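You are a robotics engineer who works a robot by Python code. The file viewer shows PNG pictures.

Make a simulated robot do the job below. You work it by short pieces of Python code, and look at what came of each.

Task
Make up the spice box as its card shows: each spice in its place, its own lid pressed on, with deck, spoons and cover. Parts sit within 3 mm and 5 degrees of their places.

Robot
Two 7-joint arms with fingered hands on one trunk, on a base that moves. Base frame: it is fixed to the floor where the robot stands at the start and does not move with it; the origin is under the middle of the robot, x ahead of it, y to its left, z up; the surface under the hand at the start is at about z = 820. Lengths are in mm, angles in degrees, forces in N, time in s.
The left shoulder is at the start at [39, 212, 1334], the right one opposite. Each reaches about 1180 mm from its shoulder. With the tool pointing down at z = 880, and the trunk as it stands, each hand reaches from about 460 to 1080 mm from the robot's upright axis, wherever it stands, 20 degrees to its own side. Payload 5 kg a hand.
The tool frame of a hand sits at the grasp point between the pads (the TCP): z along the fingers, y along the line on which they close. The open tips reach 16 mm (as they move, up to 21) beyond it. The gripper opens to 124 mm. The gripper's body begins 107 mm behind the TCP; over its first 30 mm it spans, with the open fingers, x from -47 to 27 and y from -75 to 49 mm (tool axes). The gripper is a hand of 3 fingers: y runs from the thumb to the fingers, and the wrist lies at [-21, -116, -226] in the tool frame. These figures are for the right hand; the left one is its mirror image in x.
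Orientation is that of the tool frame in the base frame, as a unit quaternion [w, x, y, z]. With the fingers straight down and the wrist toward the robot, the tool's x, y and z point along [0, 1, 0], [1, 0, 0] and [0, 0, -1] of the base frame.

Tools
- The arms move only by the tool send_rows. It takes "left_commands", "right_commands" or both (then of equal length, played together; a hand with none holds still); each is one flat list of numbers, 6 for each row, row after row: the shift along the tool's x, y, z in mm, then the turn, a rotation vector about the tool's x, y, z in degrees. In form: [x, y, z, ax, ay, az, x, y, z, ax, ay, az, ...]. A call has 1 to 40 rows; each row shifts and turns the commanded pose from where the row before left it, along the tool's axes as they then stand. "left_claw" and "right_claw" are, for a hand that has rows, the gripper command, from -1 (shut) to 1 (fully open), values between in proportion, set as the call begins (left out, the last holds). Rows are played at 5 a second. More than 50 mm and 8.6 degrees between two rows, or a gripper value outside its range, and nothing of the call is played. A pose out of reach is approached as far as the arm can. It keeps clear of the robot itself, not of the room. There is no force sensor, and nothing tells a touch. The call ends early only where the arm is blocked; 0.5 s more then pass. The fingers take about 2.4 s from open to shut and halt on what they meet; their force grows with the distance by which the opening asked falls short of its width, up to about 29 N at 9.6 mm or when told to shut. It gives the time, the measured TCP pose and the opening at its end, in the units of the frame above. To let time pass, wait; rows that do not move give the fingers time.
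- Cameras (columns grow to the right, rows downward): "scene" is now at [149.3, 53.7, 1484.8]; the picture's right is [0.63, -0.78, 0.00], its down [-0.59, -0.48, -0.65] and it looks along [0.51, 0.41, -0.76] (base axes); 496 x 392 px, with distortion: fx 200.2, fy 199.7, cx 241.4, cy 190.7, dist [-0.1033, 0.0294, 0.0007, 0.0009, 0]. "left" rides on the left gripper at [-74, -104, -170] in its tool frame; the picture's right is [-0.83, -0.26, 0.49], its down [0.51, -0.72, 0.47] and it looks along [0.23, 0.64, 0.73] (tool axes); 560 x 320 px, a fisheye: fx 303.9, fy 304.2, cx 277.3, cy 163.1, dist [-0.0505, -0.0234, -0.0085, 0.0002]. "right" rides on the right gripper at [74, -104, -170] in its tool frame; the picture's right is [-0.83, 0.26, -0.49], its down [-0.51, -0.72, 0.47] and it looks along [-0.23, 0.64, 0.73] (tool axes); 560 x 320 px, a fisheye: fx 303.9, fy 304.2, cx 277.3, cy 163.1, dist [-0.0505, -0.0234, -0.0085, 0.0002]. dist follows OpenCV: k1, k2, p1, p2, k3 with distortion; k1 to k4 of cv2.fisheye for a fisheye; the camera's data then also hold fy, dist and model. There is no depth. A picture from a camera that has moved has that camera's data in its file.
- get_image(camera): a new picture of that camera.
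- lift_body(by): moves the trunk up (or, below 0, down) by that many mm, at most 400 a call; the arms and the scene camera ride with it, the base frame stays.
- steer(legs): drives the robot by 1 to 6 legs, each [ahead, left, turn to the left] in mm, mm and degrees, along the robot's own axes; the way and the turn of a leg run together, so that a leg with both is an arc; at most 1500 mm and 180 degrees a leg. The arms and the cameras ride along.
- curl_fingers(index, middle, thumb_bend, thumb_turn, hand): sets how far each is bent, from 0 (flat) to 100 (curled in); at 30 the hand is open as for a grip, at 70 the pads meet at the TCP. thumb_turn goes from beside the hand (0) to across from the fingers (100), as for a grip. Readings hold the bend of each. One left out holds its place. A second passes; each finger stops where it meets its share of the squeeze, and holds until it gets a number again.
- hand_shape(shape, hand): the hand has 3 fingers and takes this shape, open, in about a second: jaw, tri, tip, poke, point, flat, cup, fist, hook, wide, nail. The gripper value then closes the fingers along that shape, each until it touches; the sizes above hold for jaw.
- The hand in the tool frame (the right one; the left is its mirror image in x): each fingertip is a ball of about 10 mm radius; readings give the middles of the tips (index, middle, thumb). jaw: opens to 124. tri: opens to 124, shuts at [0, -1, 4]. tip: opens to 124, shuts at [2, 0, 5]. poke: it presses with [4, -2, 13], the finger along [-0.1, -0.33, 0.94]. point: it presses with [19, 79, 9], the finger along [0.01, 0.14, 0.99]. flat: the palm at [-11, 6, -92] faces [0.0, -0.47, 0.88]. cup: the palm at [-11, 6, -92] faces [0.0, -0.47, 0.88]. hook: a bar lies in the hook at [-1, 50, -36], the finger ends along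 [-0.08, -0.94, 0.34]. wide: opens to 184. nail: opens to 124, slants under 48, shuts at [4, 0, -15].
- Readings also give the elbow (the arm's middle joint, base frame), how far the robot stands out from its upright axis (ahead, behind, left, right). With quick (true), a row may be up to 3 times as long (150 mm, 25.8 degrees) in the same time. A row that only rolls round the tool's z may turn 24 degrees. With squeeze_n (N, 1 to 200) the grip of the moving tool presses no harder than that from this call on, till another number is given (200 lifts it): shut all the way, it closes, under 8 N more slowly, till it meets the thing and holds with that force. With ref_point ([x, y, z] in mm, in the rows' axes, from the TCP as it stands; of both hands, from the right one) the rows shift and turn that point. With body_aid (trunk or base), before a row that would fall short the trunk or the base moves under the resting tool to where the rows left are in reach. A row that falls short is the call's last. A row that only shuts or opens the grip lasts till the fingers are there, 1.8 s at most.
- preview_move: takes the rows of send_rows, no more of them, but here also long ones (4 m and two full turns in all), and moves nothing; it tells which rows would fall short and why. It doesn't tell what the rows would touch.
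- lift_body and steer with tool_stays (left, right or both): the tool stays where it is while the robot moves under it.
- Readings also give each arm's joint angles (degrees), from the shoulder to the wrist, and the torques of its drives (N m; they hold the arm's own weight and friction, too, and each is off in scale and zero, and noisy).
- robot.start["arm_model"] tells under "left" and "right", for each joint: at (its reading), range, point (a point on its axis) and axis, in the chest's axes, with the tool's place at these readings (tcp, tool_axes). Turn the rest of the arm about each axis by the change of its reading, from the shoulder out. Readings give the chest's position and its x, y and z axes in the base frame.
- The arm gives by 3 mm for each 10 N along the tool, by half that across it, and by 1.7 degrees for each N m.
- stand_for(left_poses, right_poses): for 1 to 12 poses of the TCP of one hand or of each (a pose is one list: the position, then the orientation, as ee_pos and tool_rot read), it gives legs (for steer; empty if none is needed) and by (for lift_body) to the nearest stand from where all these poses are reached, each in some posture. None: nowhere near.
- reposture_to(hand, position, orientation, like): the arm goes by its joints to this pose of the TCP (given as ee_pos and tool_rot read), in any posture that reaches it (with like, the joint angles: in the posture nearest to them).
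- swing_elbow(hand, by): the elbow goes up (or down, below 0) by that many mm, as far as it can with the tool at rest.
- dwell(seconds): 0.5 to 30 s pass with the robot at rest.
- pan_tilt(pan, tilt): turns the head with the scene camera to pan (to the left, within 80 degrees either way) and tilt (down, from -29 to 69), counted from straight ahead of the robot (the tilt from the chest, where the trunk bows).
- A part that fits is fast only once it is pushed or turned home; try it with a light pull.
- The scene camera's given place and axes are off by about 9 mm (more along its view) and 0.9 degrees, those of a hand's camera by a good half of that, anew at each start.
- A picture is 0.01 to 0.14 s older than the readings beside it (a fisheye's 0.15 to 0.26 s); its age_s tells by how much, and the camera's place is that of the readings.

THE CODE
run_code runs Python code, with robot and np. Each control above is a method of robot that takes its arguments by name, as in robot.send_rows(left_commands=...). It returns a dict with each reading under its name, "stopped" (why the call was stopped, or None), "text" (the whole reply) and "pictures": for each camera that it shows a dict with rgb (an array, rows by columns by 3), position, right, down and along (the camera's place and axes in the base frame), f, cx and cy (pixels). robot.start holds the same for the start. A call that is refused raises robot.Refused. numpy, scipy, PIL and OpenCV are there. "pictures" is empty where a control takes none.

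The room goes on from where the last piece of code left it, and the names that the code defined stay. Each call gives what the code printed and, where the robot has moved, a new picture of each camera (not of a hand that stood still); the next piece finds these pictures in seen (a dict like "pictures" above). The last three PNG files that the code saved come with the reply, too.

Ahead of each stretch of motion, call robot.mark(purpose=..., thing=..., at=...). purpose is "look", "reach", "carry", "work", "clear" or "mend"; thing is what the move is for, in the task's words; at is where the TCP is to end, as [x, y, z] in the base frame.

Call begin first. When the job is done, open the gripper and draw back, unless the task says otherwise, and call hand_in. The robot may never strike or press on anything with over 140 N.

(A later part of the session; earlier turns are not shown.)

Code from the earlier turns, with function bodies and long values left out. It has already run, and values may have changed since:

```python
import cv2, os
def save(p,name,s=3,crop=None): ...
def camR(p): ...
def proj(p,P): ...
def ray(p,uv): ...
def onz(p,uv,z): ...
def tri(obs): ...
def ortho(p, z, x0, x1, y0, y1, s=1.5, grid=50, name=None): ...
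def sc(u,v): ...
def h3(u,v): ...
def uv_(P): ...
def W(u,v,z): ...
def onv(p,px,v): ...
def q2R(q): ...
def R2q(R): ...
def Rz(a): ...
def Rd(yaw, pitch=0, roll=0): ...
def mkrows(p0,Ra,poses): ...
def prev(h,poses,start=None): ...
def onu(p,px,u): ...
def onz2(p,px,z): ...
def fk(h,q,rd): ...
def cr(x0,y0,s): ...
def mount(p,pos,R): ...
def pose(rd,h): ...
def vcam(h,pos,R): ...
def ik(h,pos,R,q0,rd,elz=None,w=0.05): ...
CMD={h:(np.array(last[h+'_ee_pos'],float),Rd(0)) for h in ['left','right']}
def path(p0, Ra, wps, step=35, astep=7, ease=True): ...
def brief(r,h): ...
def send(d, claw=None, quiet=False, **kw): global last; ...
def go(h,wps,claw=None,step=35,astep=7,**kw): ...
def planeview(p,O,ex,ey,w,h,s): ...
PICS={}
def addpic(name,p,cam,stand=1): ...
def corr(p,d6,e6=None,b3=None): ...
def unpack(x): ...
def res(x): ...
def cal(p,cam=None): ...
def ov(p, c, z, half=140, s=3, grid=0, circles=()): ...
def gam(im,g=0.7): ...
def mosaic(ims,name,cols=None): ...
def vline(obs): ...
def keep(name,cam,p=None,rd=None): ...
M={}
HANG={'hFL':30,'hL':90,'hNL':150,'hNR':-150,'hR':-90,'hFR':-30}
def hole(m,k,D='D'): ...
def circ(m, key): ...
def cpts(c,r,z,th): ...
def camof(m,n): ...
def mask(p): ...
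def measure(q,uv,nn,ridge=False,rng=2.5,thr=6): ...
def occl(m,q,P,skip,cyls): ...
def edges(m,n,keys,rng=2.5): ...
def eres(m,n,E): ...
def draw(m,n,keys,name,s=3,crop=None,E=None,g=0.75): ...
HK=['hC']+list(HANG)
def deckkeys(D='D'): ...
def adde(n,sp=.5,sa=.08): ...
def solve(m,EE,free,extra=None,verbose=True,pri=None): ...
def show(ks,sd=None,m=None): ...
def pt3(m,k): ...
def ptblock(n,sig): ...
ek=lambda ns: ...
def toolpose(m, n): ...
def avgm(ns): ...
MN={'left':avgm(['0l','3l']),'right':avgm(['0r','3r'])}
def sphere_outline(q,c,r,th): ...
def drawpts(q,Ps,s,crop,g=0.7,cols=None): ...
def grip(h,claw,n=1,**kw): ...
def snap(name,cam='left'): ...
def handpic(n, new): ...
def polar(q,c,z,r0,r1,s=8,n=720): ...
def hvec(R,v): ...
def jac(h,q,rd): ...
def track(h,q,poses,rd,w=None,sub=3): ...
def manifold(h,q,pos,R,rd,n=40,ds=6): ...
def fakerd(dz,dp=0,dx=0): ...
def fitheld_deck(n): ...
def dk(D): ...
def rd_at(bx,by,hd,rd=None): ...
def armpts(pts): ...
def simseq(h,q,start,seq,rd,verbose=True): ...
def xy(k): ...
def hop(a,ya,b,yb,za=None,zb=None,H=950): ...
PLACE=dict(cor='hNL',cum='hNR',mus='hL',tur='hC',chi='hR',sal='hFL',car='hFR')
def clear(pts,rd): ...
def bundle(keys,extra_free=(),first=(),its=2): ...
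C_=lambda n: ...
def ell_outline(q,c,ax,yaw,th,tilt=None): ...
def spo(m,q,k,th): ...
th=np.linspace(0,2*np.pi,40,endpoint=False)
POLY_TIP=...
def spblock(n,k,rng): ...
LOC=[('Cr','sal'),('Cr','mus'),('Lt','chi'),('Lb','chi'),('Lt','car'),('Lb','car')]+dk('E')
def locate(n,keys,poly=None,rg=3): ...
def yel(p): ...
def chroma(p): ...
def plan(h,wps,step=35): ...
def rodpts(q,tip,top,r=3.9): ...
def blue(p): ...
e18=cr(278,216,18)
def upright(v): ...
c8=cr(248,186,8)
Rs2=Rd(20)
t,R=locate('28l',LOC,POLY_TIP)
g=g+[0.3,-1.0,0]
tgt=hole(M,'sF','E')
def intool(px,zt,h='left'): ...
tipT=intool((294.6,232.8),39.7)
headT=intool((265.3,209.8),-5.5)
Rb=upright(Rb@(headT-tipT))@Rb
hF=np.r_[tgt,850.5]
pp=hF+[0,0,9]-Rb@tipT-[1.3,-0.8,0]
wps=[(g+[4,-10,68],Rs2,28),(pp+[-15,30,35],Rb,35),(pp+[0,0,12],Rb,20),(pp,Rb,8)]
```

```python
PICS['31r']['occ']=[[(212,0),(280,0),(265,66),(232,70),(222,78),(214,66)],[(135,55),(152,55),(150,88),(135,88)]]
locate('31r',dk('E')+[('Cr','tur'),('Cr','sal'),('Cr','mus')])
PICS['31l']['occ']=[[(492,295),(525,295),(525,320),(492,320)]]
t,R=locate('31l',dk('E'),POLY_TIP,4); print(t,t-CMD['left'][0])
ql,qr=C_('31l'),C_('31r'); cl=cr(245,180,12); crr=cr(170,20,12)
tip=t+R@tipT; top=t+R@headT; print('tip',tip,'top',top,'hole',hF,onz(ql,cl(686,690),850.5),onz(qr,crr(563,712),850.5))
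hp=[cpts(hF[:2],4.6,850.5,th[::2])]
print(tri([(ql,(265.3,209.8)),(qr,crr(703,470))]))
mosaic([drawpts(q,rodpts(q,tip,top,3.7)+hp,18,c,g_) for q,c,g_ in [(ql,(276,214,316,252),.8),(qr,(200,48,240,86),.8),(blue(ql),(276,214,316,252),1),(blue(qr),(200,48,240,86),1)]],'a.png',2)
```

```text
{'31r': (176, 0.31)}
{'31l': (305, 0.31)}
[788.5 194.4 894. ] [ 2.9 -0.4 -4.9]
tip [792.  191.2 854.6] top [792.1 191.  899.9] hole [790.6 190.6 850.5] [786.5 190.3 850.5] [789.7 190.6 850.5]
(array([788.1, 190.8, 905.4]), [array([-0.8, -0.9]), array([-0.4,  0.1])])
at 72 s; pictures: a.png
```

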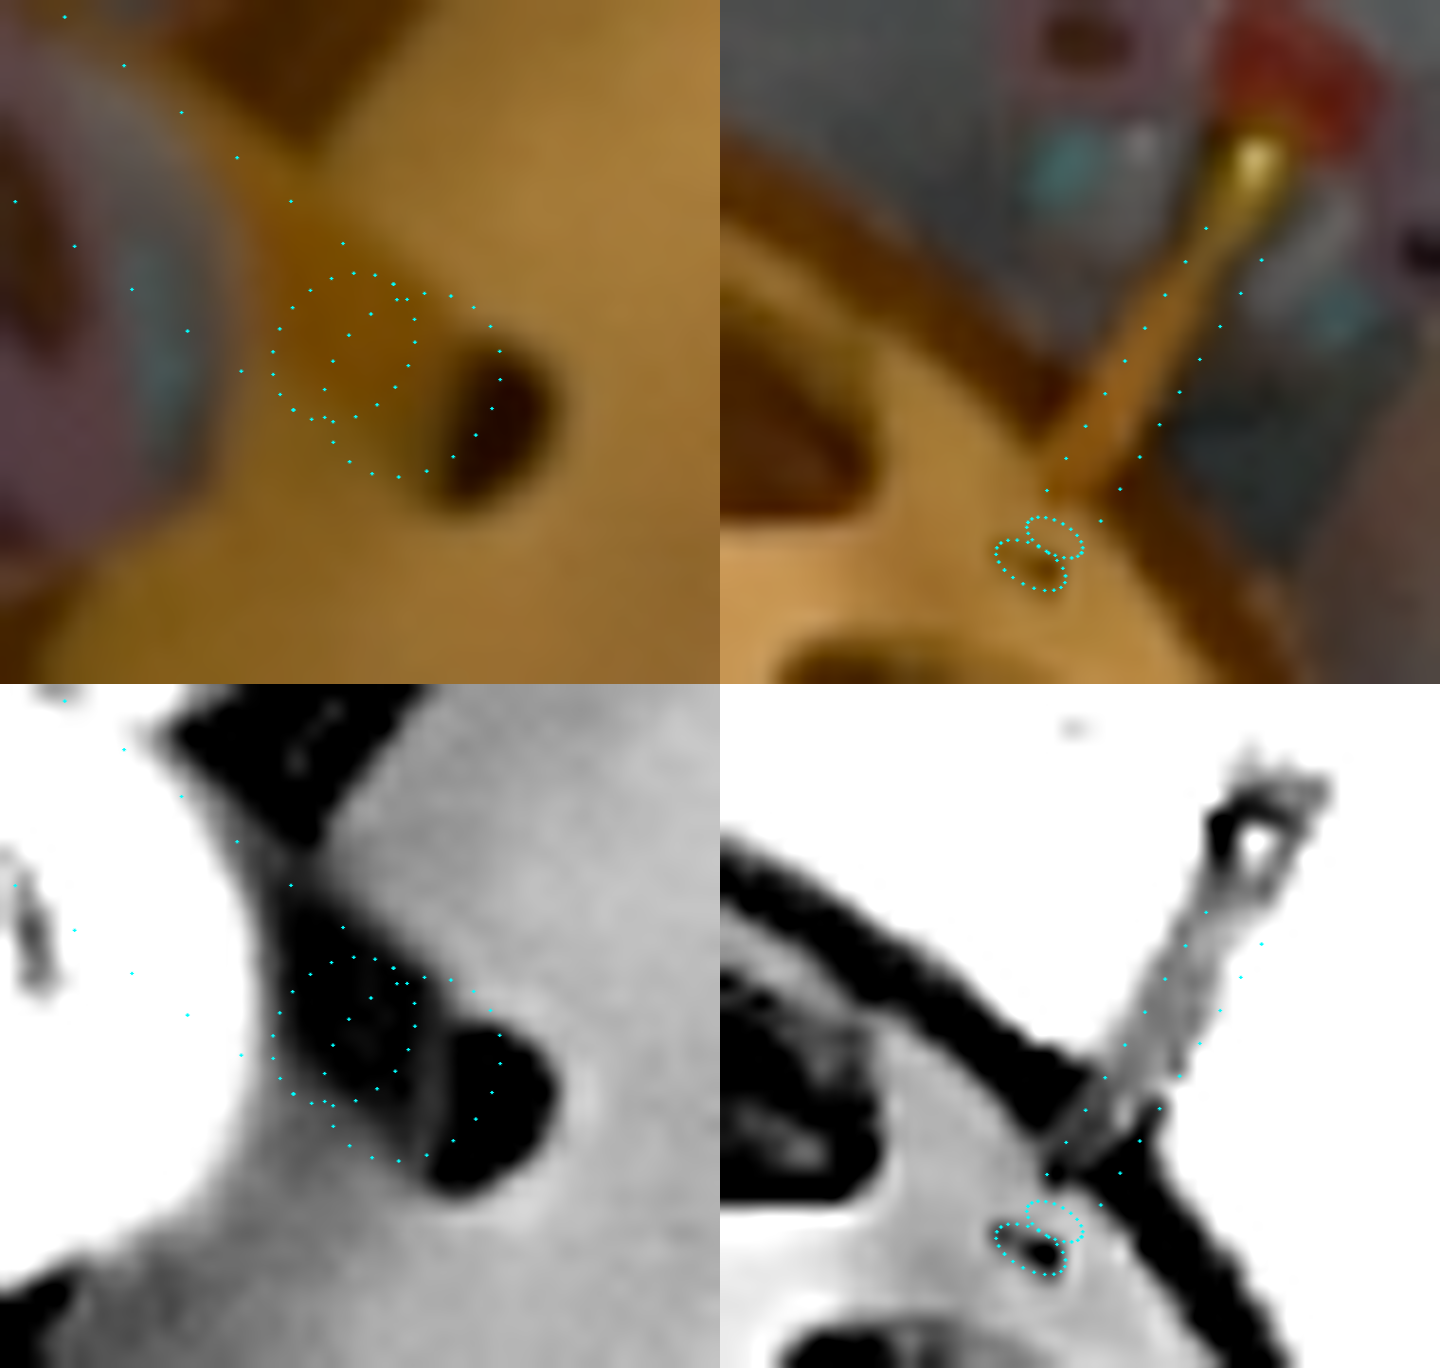

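```python
def locate(n,keys,poly=None,rg=5,verbose=True):
    if poly: PICS[n]['poly']=poly
    adde(n,1.2,.15)
    for k in ek([n]): M[k]=0.
    k1=[k for k in keys if k[0][1:]!='hb']
    for r_,ks in ((rg,k1),(2,k1),(1.3,keys)):
        E=edges(M,n,ks,r_); sd=solve(M,{n:E},ek([n]),verbose=verbose and r_==1.3)
    PICS[n]['E']=E
    return toolpose(M,n) if PICS[n]['cam']!='scene' else None
t,R=locate('31l',dk('E')+[('Cr','tur')]); print(t,t-CMD['left'][0]); show(ek(['31l']))
ql=C_('31l')
tip=t+R@tipT; top=t+R@headT; print('tip',tip,'top',top,'hole',hF,onz(ql,cl(686,690),850.5),onz(qr,crr(563,712),850.5))
draw(M,'31l',dk('E')+[(hF[:2],4.6,850.5)],'a.png',5,(260,130,550,320),PICS['31l']['E'])
e18=cr(276,214,18); e18r=cr(200,48,18)
tipX,e=tri([(ql,e18(385,350)),(qr,e18r(1065-720,478))]); print(tipX,e)
headX,e=tri([(ql,(265.8,209.6)),(qr,crr(703,470))]); print(headX,e,np.degrees((headX-tipX)[:2]/45))
```

```text
{'31l': (307, 0.17)}
[788.3 194.4 899.8] [ 2.7 -0.4  0.8]
31le0=1.15  31le1=-1.37  31le2=0.47  31le3=0.04  31le4=-0.03  31le5=0.01
tip [792.  191.1 860.3] top [791.9 190.9 905.7] hole [790.6 190.6 850.5] [790.4 190.3 850.5] [789.7 190.6 850.5]
[787.5 190.  864.3] [array([-0.2, -0.3]), array([-0.1,  0. ])]
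[789.6 190.8 906.4] [array([0.9, 1.1]), array([ 0.5, -0.2])] [2.7 1. ]
at 72 s; pictures: a.png
```

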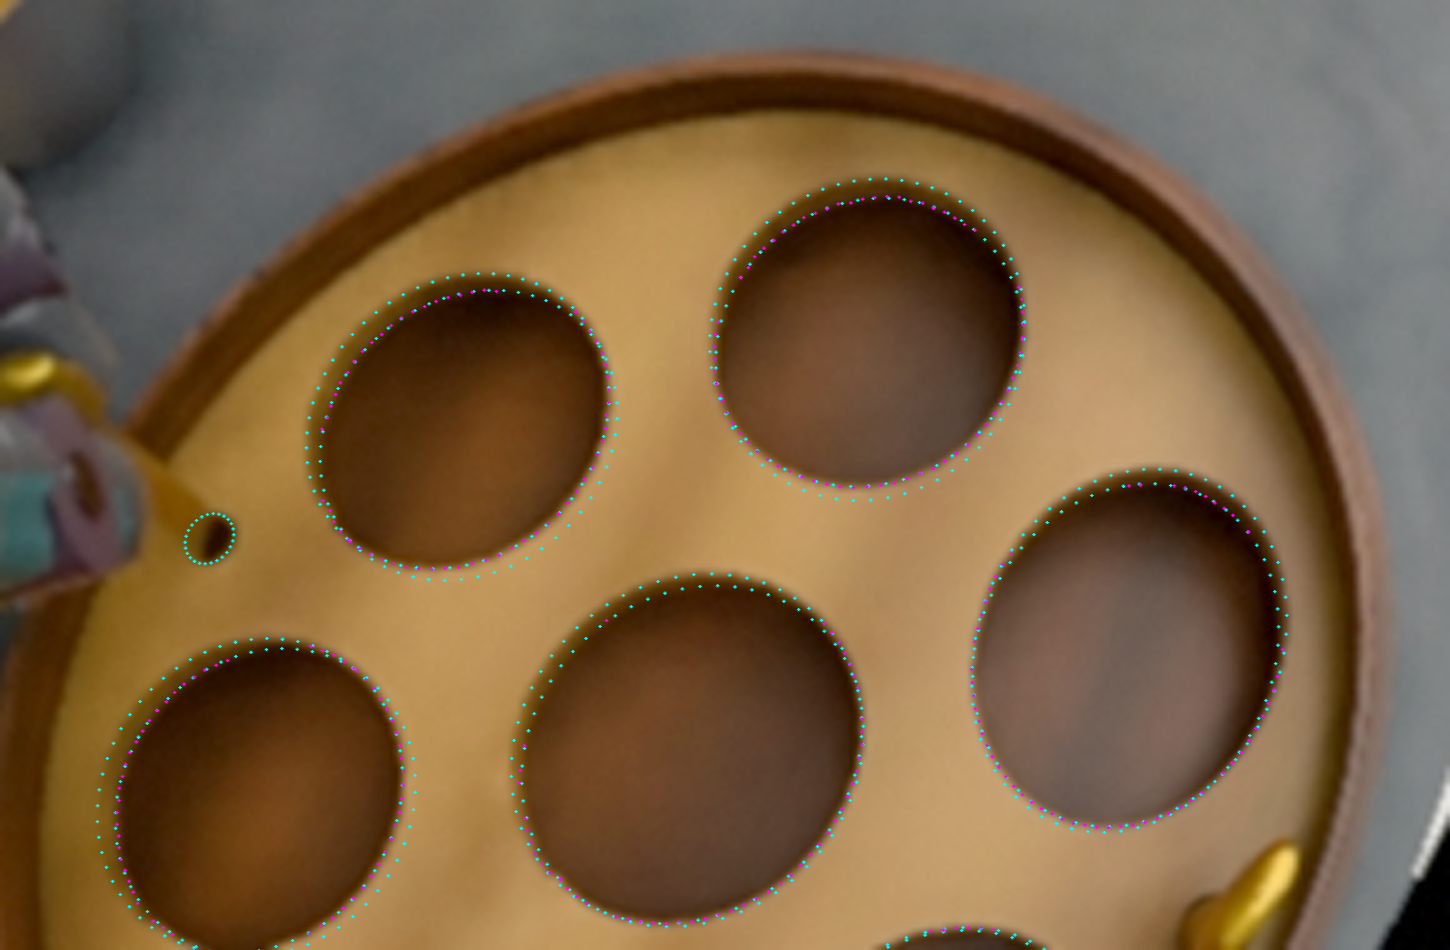

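```python
p1=pp+[-0.8,-0.5,-7.5]
r=go('left',[(p1,Rb,2.6)])
snap('32l');snap('32r','right')
PICS['32r']['occ']=PICS['31r']['occ']; locate('32r',dk('E')+[('Cr','tur'),('Cr','sal'),('Cr','mus')])
PICS['32l']['occ']=PICS['31l']['occ']; t,R=locate('32l',dk('E')+[('Cr','tur')],POLY_TIP); print(t,t-CMD['left'][0])
ql,qr=C_('32l'),C_('32r'); tip=t+R@tipT; top=t+R@headT; print('tip',tip-hF,'top',top-hF)
mosaic([drawpts(q,rodpts(q,tip,top,3.7)[:2]+hp,18,c,g_) for q,c,g_ in [(ql,(276,214,316,252),.8),(qr,(200,52,240,90),.8)]]+[drawpts(q,[],18,c,g_) for q,c,g_ in [(blue(ql),(276,214,316,252),1),(qr,(200,52,240,90),.8)]],'a.png',2)
```

```text
left t 73.6 stop None pos [784.2 193.3 891.4] err [-0.6 -1.  -0. ] rot [ 0.3 -0.1 -0.1] w 6.3 elbow uvz [ 493.  505. 1015.]
   q [37.4, 32.7, -44.1, 110.1, 29.0, -66.2, 23.1] tips [[-3.7, 12.5, 5.3], [12.0, -3.4, -71.5], [-1.1, -9.4, 2.7]] bend [68.0, 100.0, 71.0, 100.0] base [146.1, 143.7, -0.1] chest [140.6, 144.1, 1372.7]
{'32r': (174, 0.22)}
{'32l': (330, 0.18)}
[786.7 194.3 892. ] [ 1.9 -0.   0.5]
tip [-0.1  0.4  2. ] top [-0.2  0.3 47.4]
at 74 s; pictures: scene, left, a.png
```

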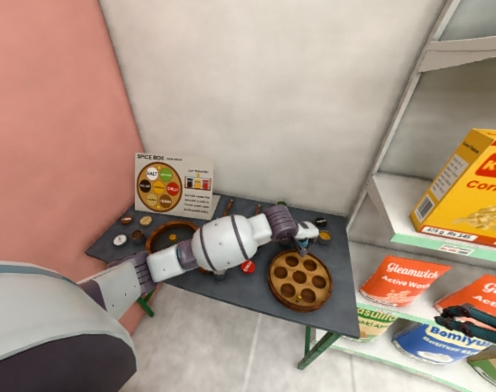

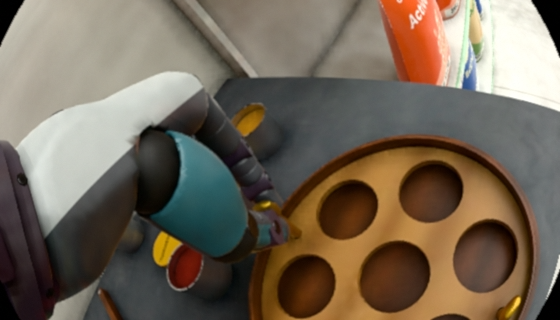

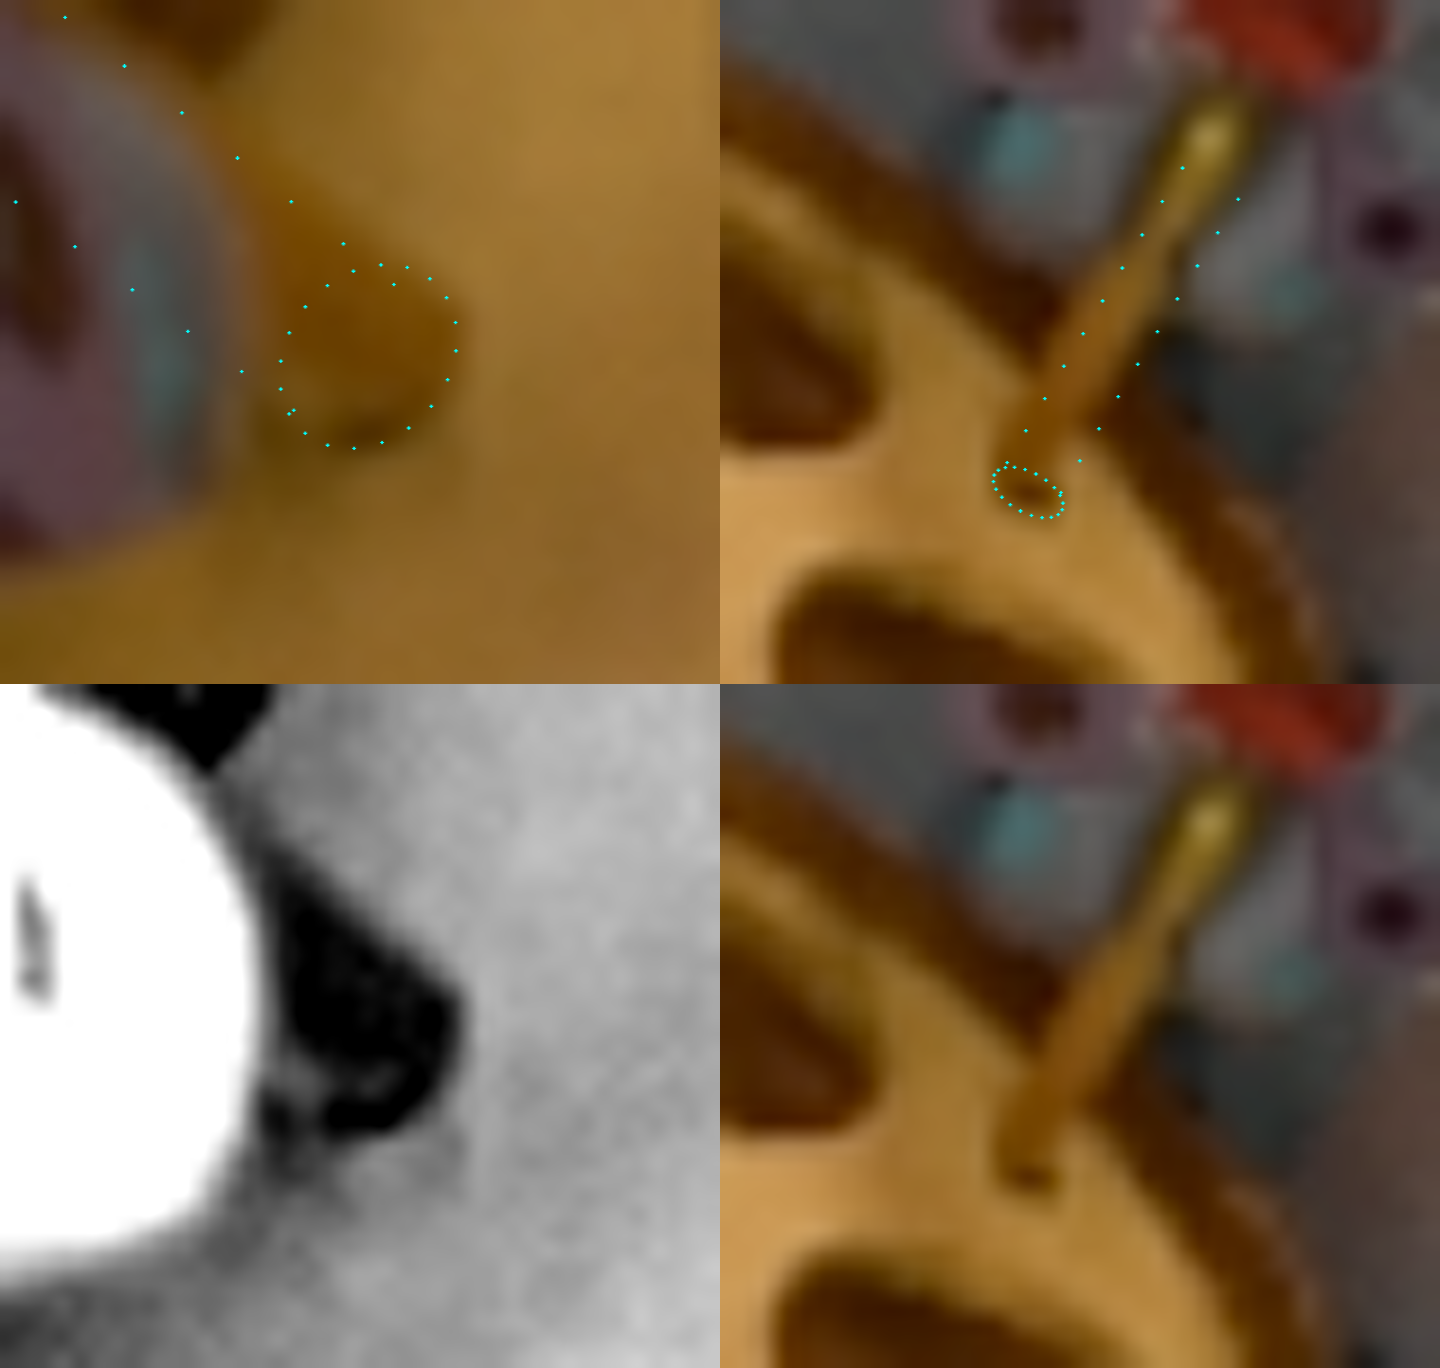

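```python
e18r=cr(200,52,18)
print(tri([(ql,e18(388,345)),(qr,e18r(1023-720,462))])[0]-hF)
tipT=R.T@(hF+[-3.0,-0.8,4.2]-t); print(tipT)
p2=p1+[2.9,0.8,-1.5]
r=go('left',[(p2,Rb,1.8)])
snap('33l');snap('33r','right')
PICS['33r']['occ']=PICS['31r']['occ']; locate('33r',dk('E')+[('Cr','tur'),('Cr','sal'),('Cr','mus')])
PICS['33l']['occ']=PICS['31l']['occ']; t,R=locate('33l',dk('E')+[('Cr','tur')],POLY_TIP); print(t,t-CMD['left'][0])
ql,qr=C_('33l'),C_('33r'); tip=t+R@tipT; top=tip+[.9,.9,45]; print('tip',tip-hF)
mosaic([drawpts(q,rodpts(q,tip,top,3.7)[:2]+hp,18,c,g_) for q,c,g_ in [(ql,(276,214,316,252),.8),(qr,(200,52,240,90),.8)]]+[drawpts(q,[],18,c,g_) for q,c,g_ in [(blue(ql),(276,214,316,252),1),(qr,(200,52,240,90),.8)]],'a.png',2)
```

```text
[-4.  -1.   5.1]
[-3.2 -0.2 37.4]
left t 74.3 stop None pos [786.4 195.7 889.5] err [-1.3  0.6 -0.4] rot [ 0.3 -0.1 -0.1] w 6.3 elbow uvz [ 489.  499. 1017.]
   q [37.4, 32.7, -44.1, 109.8, 29.1, -65.9, 22.9] tips [[-3.7, 12.5, 5.3], [12.0, -3.4, -71.5], [-1.1, -9.4, 2.7]] bend [68.0, 100.0, 71.0, 100.0] base [146.1, 143.7, -0.1] chest [140.7, 144.0, 1372.7]
{'33r': (175, 0.25)}
{'33l': (317, 0.16)}
[787.8 194.1 891.1] [ 0.1 -1.   1.2]
tip [-1.9 -1.   3.4]
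at 74 s; pictures: scene, a.png
```

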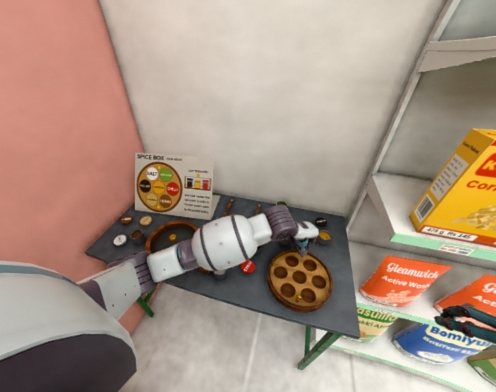

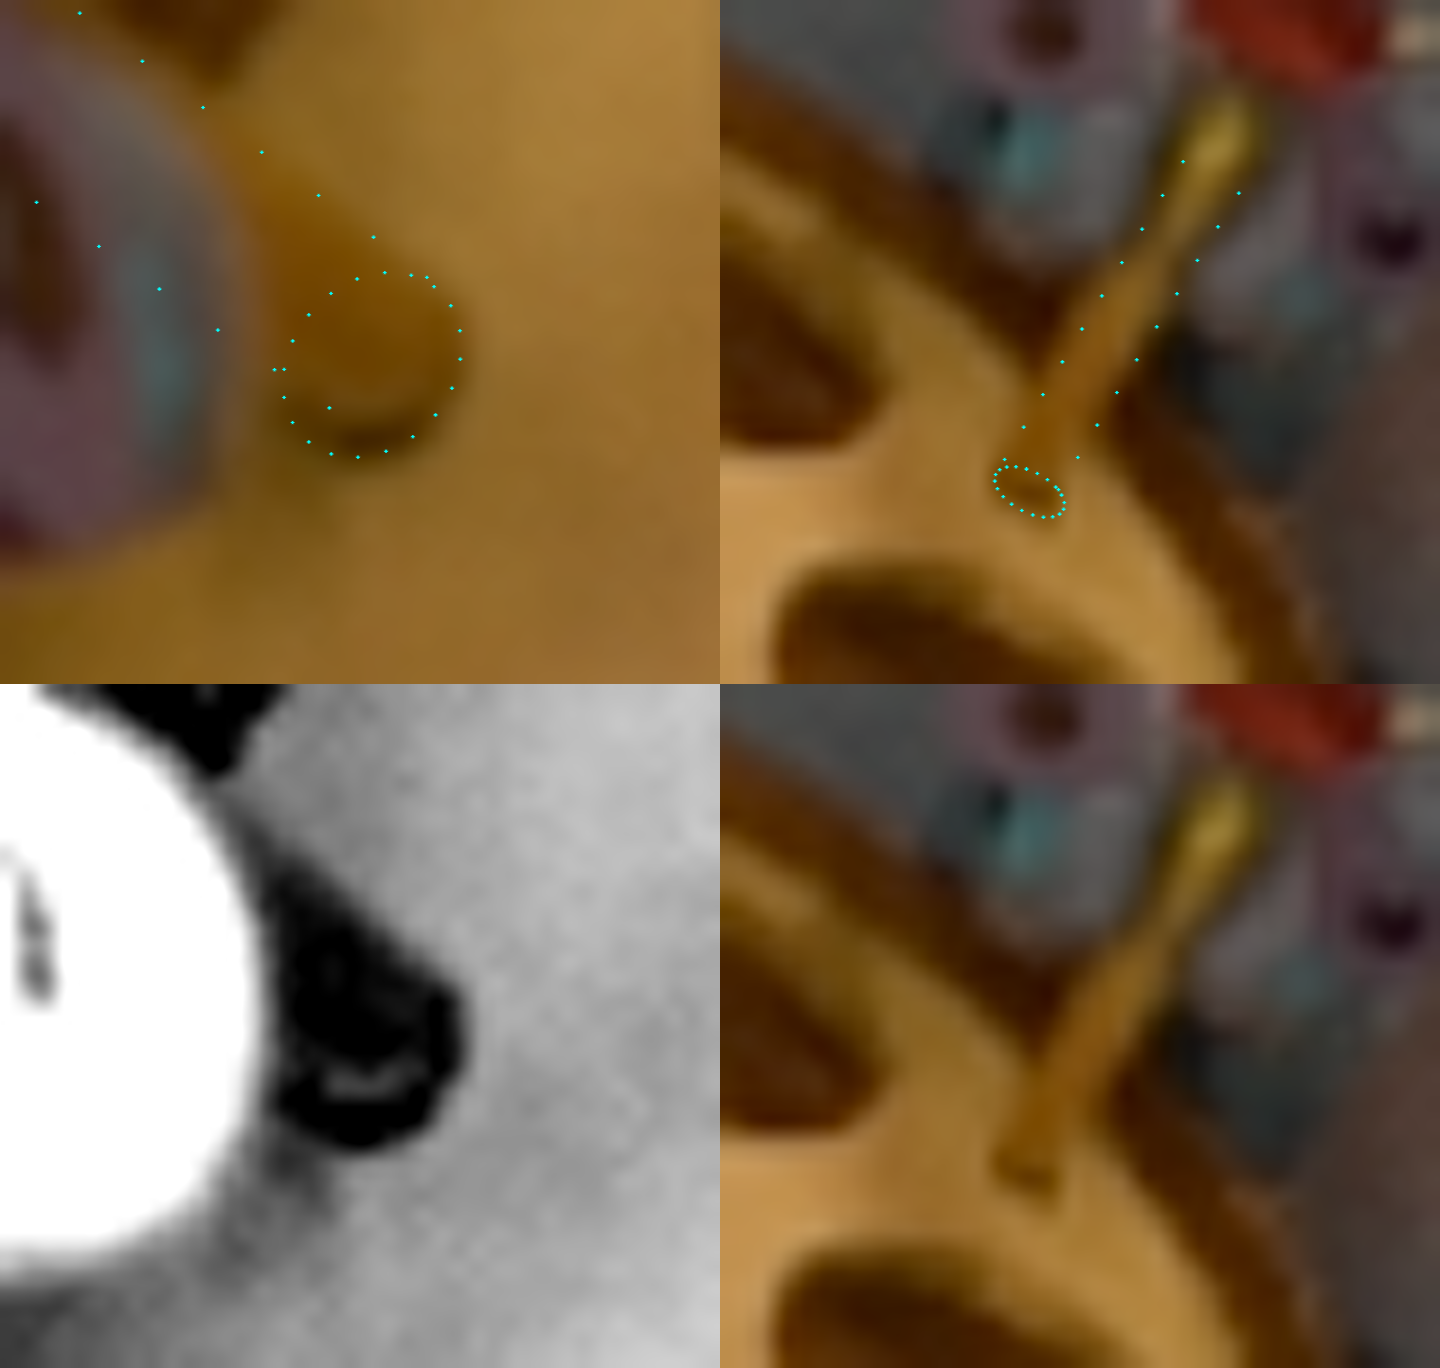

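```python
print(onz(ql,e18(375,340),853.9)-hF, tri([(ql,e18(375,340)),(qr,e18r(1035-720,462))])[0]-hF)
p3=p2+[1.9,0.9,-1.6]
r=go('left',[(p3,Rb,1.5)])
snap('34l');snap('34r','right')
PICS['34r']['occ']=PICS['31r']['occ']; locate('34r',dk('E')+[('Cr','tur'),('Cr','sal'),('Cr','mus')])
PICS['34l']['occ']=PICS['31l']['occ']; t,R=locate('34l',dk('E')+[('Cr','tur')],POLY_TIP); print(t,t-CMD['left'][0])
ql,qr=C_('34l'),C_('34r'); tip=t+R@tipT; top=tip+[.9,.9,45]; print('tip',tip-hF)
mosaic([drawpts(q,rodpts(q,tip,top,3.7)[:2]+hp,18,c,g_) for q,c,g_ in [(ql,(276,214,316,252),.8),(qr,(200,52,240,90),.8)]]+[drawpts(q,[],18,c,g_) for q,c,g_ in [(blue(ql),(276,214,316,252),1),(qr,(200,52,240,90),.8)]],'a.png',2)
```

```text
[-1.8 -1.   3.4] [-2.7 -1.1  5.2]
left t 75.0 stop None pos [787.8 195.5 886.9] err [-1.8 -0.5 -1.4] rot [ 0.3 -0.1 -0.1] w 6.3 elbow uvz [ 492.  501. 1016.]
   q [37.4, 32.7, -44.0, 109.5, 29.2, -65.7, 22.7] tips [[-3.7, 12.5, 5.3], [12.0, -3.4, -71.5], [-1.1, -9.4, 2.7]] bend [68.0, 100.0, 71.0, 100.0] base [146.1, 143.7, -0.1] chest [140.7, 144.0, 1372.7]
{'34r': (174, 0.26)}
{'34l': (331, 0.16)}
[789.5 195.  889.5] [-0.1 -1.   1.2]
tip [-0.2 -0.1  1.7]
at 75 s; pictures: scene, a.png
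```

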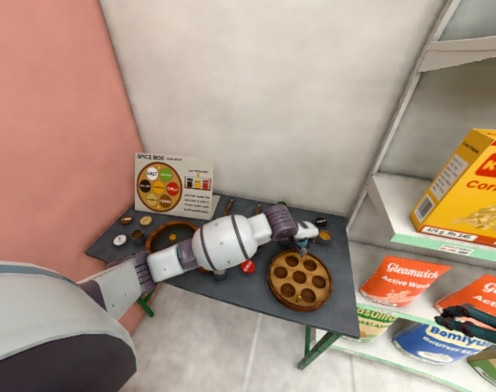

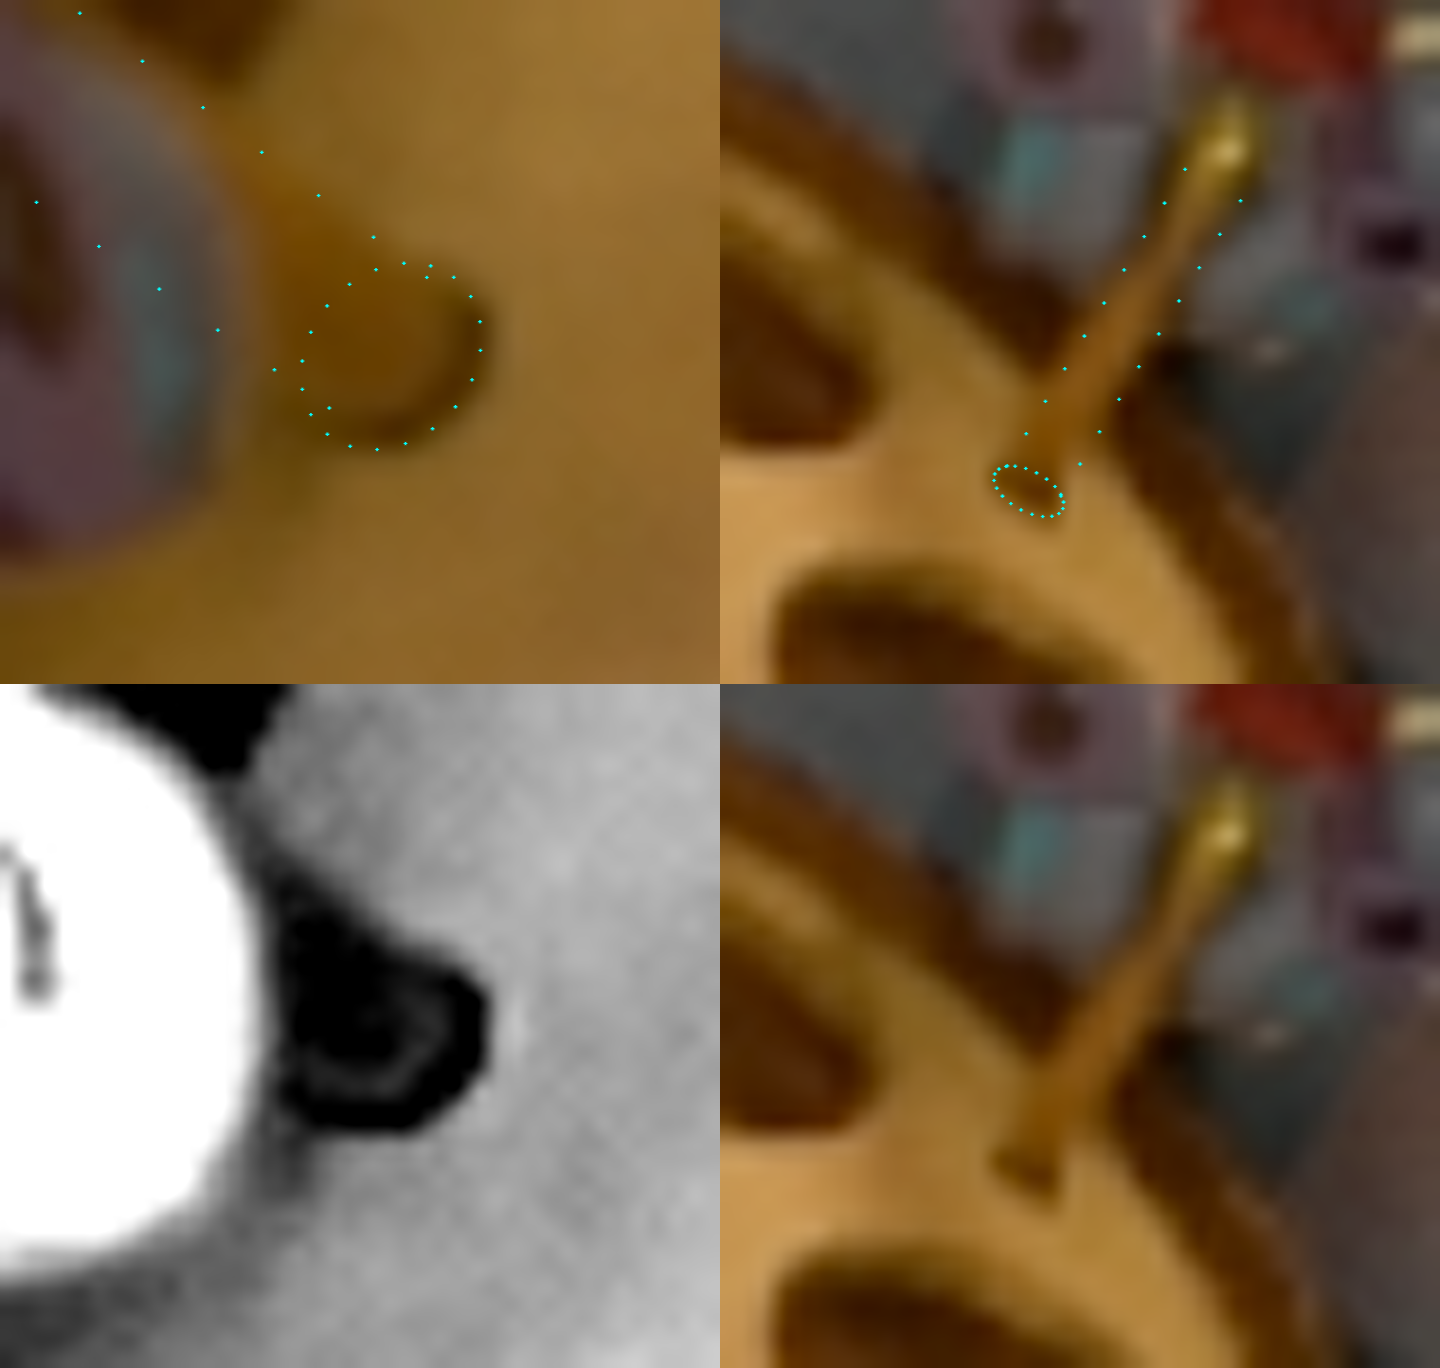

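```python
r=send({'left':[(p3+d,Rb) for d in ([-0.7,-0.2,-2],[-1.4,-0.4,-4.5],[-1.8,-0.5,-8])]})
snap('35l');snap('35r','right')
PICS['35l']['occ']=PICS['31l']['occ']; t,R=locate('35l',dk('E')+[('Cr','tur')],POLY_TIP); print(t,t-CMD['left'][0],'tip',t+R@tipT-hF)
mosaic([drawpts(PICS[n],[],8,(245,185,315,255),.8) for n in('34l','35l')]+[drawpts(PICS['35r'],[],14,(200,52,240,92),.8)],'a.png')
```

```text
left t 75.9 stop None pos [788.2 195.6 879.9] err [ 0.4  0.1 -0.4] rot [ 0.1  0.1 -0.1] w 6.3 elbow uvz [ 489.  501. 1012.]
   q [36.9, 32.5, -44.2, 108.9, 28.7, -64.9, 22.6] tips [[-3.7, 12.5, 5.3], [12.0, -3.4, -71.5], [-1.1, -9.4, 2.7]] bend [68.0, 100.0, 71.0, 100.0] base [146.1, 143.7, -0.1] chest [140.6, 144.0, 1372.6]
{'35l': (343, 0.16)}
[789.  194.7 882.4] [ 1.2 -0.8  2.1] tip [-0.7 -0.4 -5.3]
at 76 s; pictures: scene, left, a.png
```

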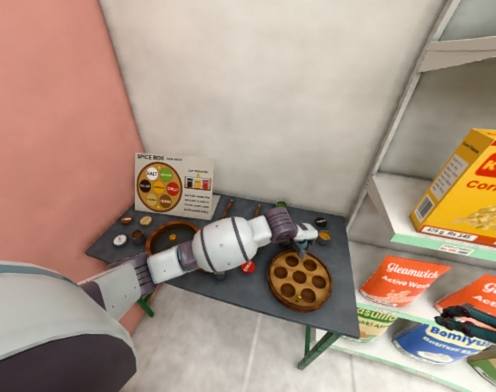

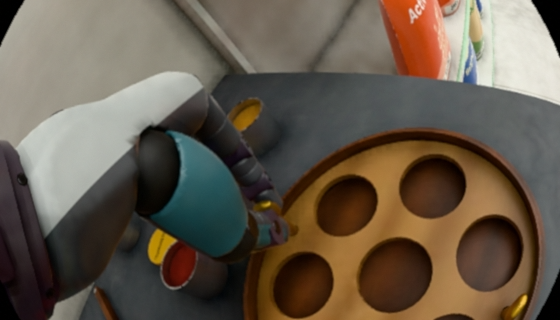

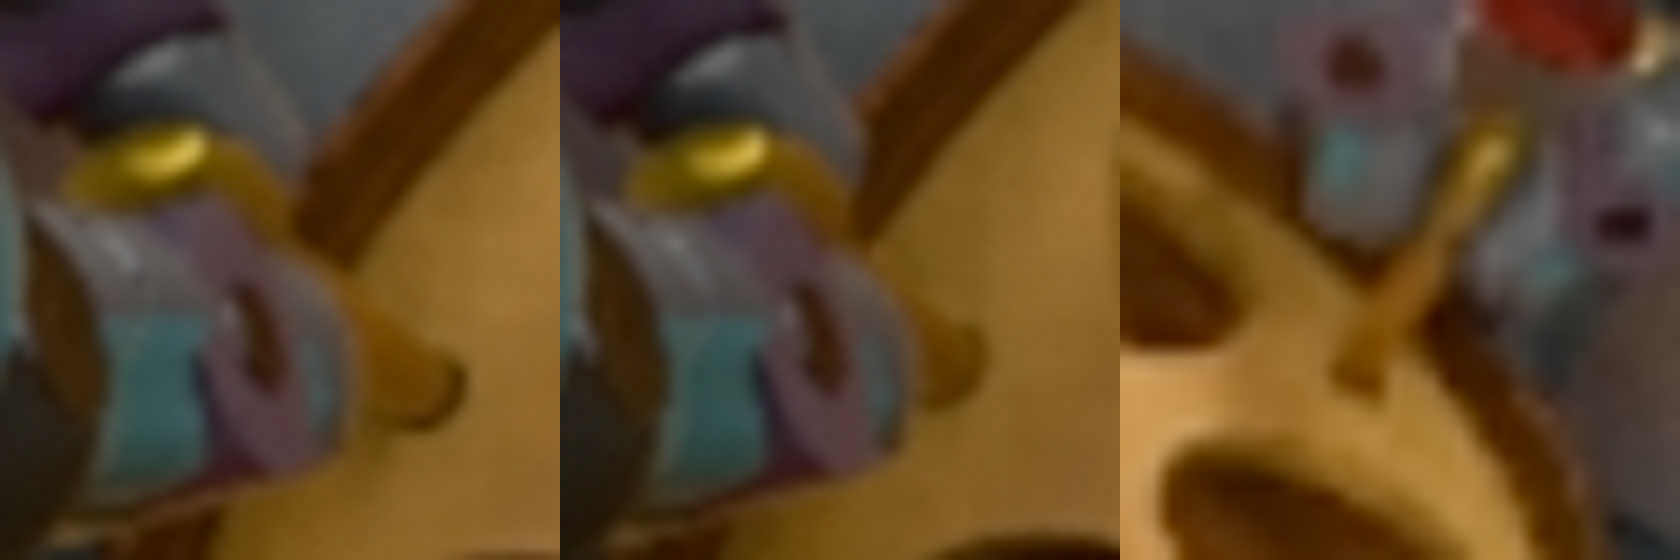

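```python
p4=p3+[-1.6,-0.3,-18.3]
r=go('left',[(p4,Rb,3)])
robot.mark(purpose="clear",thing="spoon",at=(p4+[0,0,55]).tolist())
r=send({'left':[(p4,Rb)]*2},claw={'left':-0.68})
snap('36l')
r=go('left',[(p4+[0,0,24],Rb,12),(p4+[0,0,55],Rb,31)])
snap('37l');snap('37r','right')
mosaic([drawpts(PICS[n],[],8,(248,186,318,256),.8) for n in('36l','37l')]+[drawpts(PICS['37r'],[],14,(200,52,240,92),.8)],'a.png')
print(locate('36l',dk('E'),POLY_TIP)[0]); PICS['37r']['occ']=[[(135,55),(152,55),(150,88),(135,88)],[(212,50),(235,50),(225,82),(212,82)]]; locate('37r',dk('E')+[('Cr','tur'),('Cr','sal'),('Cr','mus')])
```

```text
left t 77.0 stop None pos [787.6 195.2 869.5] err [-0.4 -0.5 -0.5] rot [-0.  -0.1 -0.1] w 6.3 elbow uvz [ 484.  501. 1010.]
   q [36.4, 32.3, -44.4, 108.1, 28.2, -63.8, 22.4] tips [[-3.7, 12.5, 5.3], [12.0, -3.4, -71.5], [-1.1, -9.4, 2.7]] bend [68.0, 100.0, 71.0, 100.0] base [146.1, 143.7, -0.1] chest [140.5, 144.0, 1372.7]
left t 78.7 stop None pos [786.8 195.9 869.6] err [-1.2  0.2 -0.4] rot [-0.  -0.1 -0.1] w 23.0 elbow uvz [ 484.  504. 1011.]
   q [36.3, 32.4, -44.4, 108.1, 28.3, -63.8, 22.4] tips [[-2.5, 18.3, 4.4], [12.4, -4.9, -57.8], [0.1, -19.9, 3.2]] bend [63.0, 93.0, 63.0, 100.0] base [146.1, 143.7, -0.1] chest [137.8, 143.3, 1373.4]
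left t 79.8 stop None pos [787.7 194.7 923.4] err [-0.3 -1.  -1.6] rot [ 0.   0.  -0.1] w 21.0 elbow uvz [ 504.  500. 1024.]
   q [39.2, 32.7, -43.0, 111.9, 30.6, -69.4, 23.2] tips [[-1.9, 20.2, 4.9], [12.3, -4.6, -56.3], [-0.2, -20.5, 2.9]] bend [62.0, 93.0, 63.0, 100.0] base [146.1, 143.6, -0.1] chest [138.3, 143.1, 1373.3]
{'36l': (352, 0.17)}
[788.7 194.6 870.6]
{'37r': (183, 0.26)}
at 80 s; pictures: scene, left, a.png
```

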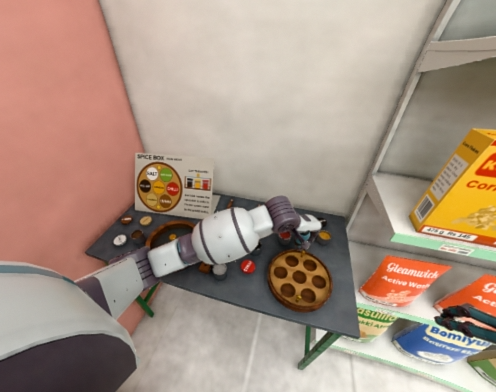

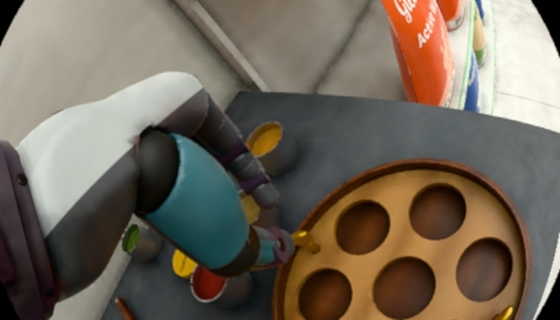

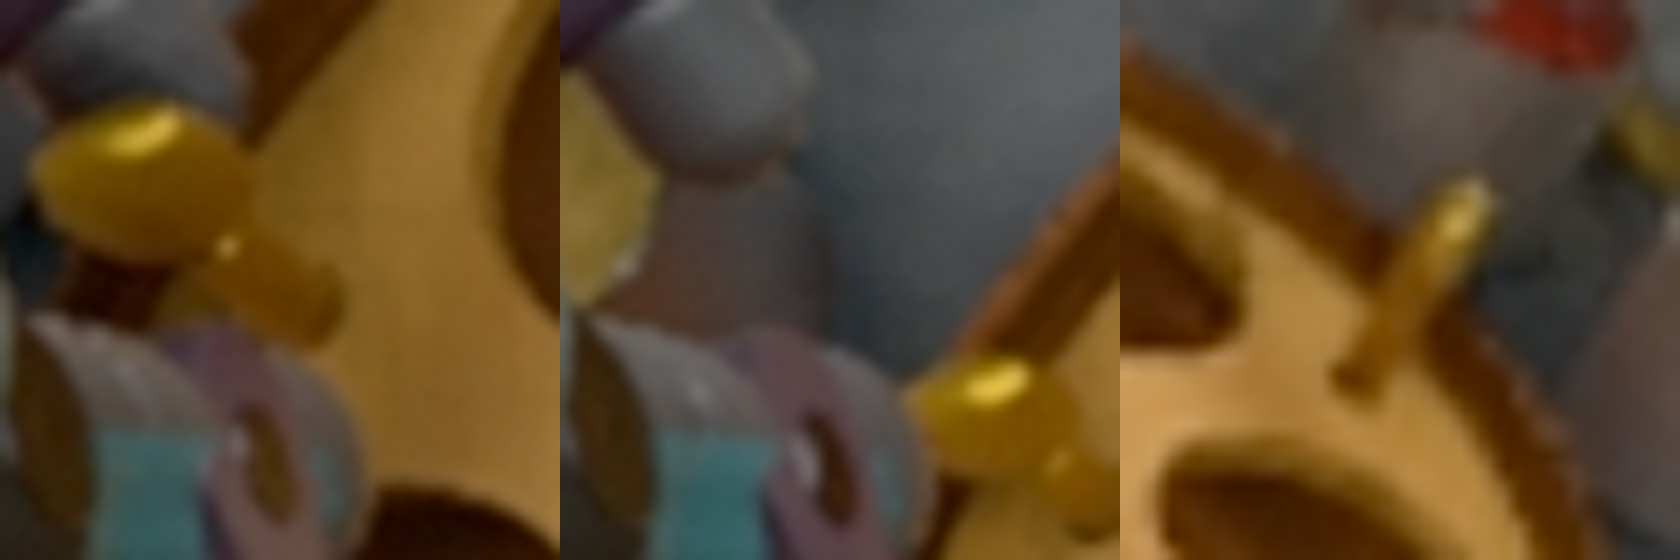

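```python
PICS['37l']['occ']=PICS['31l']['occ']; print(locate('37l',dk('E'),POLY_TIP)[0])
c14=cr(200,52,14)
hx2,e=tri([(C_('36l'),c8(143,183)),(C_('37l'),c8(435,418)),(C_('37r'),c14(335,232))]); print(hx2,e,hx2-hF,'lean',np.degrees((hx2-hF)[:2]/(hx2[2]-848)))
import itertools
POS={k:(np.zeros(2) if k=='hC' else 70*np.array([np.cos(np.radians(HANG[k])),np.sin(np.radians(HANG[k]))])) for k in HK}
def spoonpts(c,a):
    tt=np.linspace(0,2*np.pi,24); return c+(np.stack([3.7*np.cos(tt),9.5*np.sin(tt)],-1)@Rz(a)[:2,:2].T)
SPP=np.vstack([spoonpts(np.array([-91,0]),-23),spoonpts(np.array([91,0]),-50)])
def tipsat(psi,op=3.5):
    T=np.array([[-36.5-op,-1.5],[33.5+op,-10.5],[33.5+op,14.]]); return T@Rz(psi)[:2,:2].T,np.array([10.5,9.5,9.5])
def clr(k,psi,placed):
    T,rr=tipsat(psi); T=T+POS[k]
    d=[np.linalg.norm(T-POS[j],axis=1)-27.5-rr for j in placed]+[np.linalg.norm(T[:,None]-SPP[None],axis=2).min(1)-rr]
    return min(15,np.min(d))
psis=np.arange(-70,26,5); from functools import lru_cache
@lru_cache(None)
def best(k,placed):
    v=[clr(k,p_,placed)-0.01*abs(p_+20) for p_ in psis]; i=int(np.argmax(v)); return v[i],psis[i]
res_=[]
for o in itertools.permutations(HK):
    b=[best(k,tuple(sorted(o[:i]))) for i,k in enumerate(o)]; v=sorted(x[0] for x in b); res_.append((round(v[0],1),round(v[1],1),round(sum(v),1),o,b))
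res_.sort(key=lambda x:x[:3],reverse=True)
inv={v:k for k,v in PLACE.items()}
for x in res_[:14]: print(x[:3],[(inv[k],int(b[1]),round(float(b[0]),1)) for k,b in zip(x[3],x[4])])
```

```text
{'37l': (236, 0.16)}
[790.7 193.7 924.7]
[789.5 190.  881.1] [array([-0.3, -0.9]), array([-0.8, -0.6]), array([-0.7,  0.2])] [-1.  -0.6 30.6] lean [-1.8 -1.1]
(np.float64(1.1), np.float64(7.1), np.float64(74.6)) [('cor', -20, 15.0), ('cum', 0, 14.8), ('tur', -70, 7.1), ('mus', -25, 14.9), ('chi', 20, 14.6), ('car', -70, 7.1), ('sal', 0, 1.1)]
(np.float64(1.1), np.float64(7.1), np.float64(74.6)) [('cor', -20, 15.0), ('cum', 0, 14.8), ('tur', -70, 7.1), ('chi', 20, 14.6), ('mus', -25, 14.9), ('car', -70, 7.1), ('sal', 0, 1.1)]
(np.float64(1.1), np.float64(7.1), np.float64(74.6)) [('cor', -20, 15.0), ('cum', 0, 14.8), ('tur', -70, 7.1), ('chi', 20, 14.6), ('car', -70, 7.1), ('mus', -25, 14.9), ('sal', 0, 1.1)]
(np.float64(1.1), np.float64(7.1), np.float64(74.6)) [('cum', 0, 14.8), ('cor', -20, 15.0), ('tur', -70, 7.1), ('mus', -25, 14.9), ('chi', 20, 14.6), ('car', -70, 7.1), ('sal', 0, 1.1)]
(np.float64(1.1), np.float64(7.1), np.float64(74.6)) [('cum', 0, 14.8), ('cor', -20, 15.0), ('tur', -70, 7.1), ('chi', 20, 14.6), ('mus', -25, 14.9), ('car', -70, 7.1), ('sal', 0, 1.1)]
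(np.float64(1.1), np.float64(7.1), np.float64(74.6)) [('cum', 0, 14.8), ('cor', -20, 15.0), ('tur', -70, 7.1), ('chi', 20, 14.6), ('car', -70, 7.1), ('mus', -25, 14.9), ('sal', 0, 1.1)]
(np.float64(1.1), np.float64(3.6), np.float64(71.1)) [('cum', 0, 14.8), ('tur', -25, 14.9), ('cor', 15, 3.6), ('mus', -25, 14.9), ('chi', 20, 14.6), ('car', -70, 7.1), ('sal', 0, 1.1)]
(np.float64(1.1), np.float64(3.6), np.float64(71.1)) [('cum', 0, 14.8), ('tur', -25, 14.9), ('cor', 15, 3.6), ('chi', 20, 14.6), ('mus', -25, 14.9), ('car', -70, 7.1), ('sal', 0, 1.1)]
(np.float64(1.1), np.float64(3.6), np.float64(71.1)) [('cum', 0, 14.8), ('tur', -25, 14.9), ('cor', 15, 3.6), ('chi', 20, 14.6), ('car', -70, 7.1), ('mus', -25, 14.9), ('sal', 0, 1.1)]
(np.float64(1.1), np.float64(3.6), np.float64(71.1)) [('cum', 0, 14.8), ('tur', -25, 14.9), ('chi', 20, 14.6), ('cor', 15, 3.6), ('mus', -25, 14.9), ('car', -70, 7.1), ('sal', 0, 1.1)]
(np.float64(1.1), np.float64(3.6), np.float64(71.1)) [('cum', 0, 14.8), ('tur', -25, 14.9), ('chi', 20, 14.6), ('cor', 15, 3.6), ('car', -70, 7.1), ('mus', -25, 14.9), ('sal', 0, 1.1)]
(np.float64(1.1), np.float64(3.6), np.float64(71.1)) [('cum', 0, 14.8), ('tur', -25, 14.9), ('chi', 20, 14.6), ('car', -70, 7.1), ('cor', 15, 3.6), ('mus', -25, 14.9), ('sal', 0, 1.1)]
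(np.float64(1.1), np.float64(3.6), np.float64(71.1)) [('cum', 0, 14.8), ('chi', 20, 14.6), ('tur', -25, 14.9), ('cor', 15, 3.6), ('mus', -25, 14.9), ('car', -70, 7.1), ('sal', 0, 1.1)]
(np.float64(1.1), np.float64(3.6), np.float64(71.1)) [('cum', 0, 14.8), ('chi', 20, 14.6), ('tur', -25, 14.9), ('cor', 15, 3.6), ('car', -70, 7.1), ('mus', -25, 14.9), ('sal', 0, 1.1)]
at 80 s; pictures: none, as the robot has not moved
```

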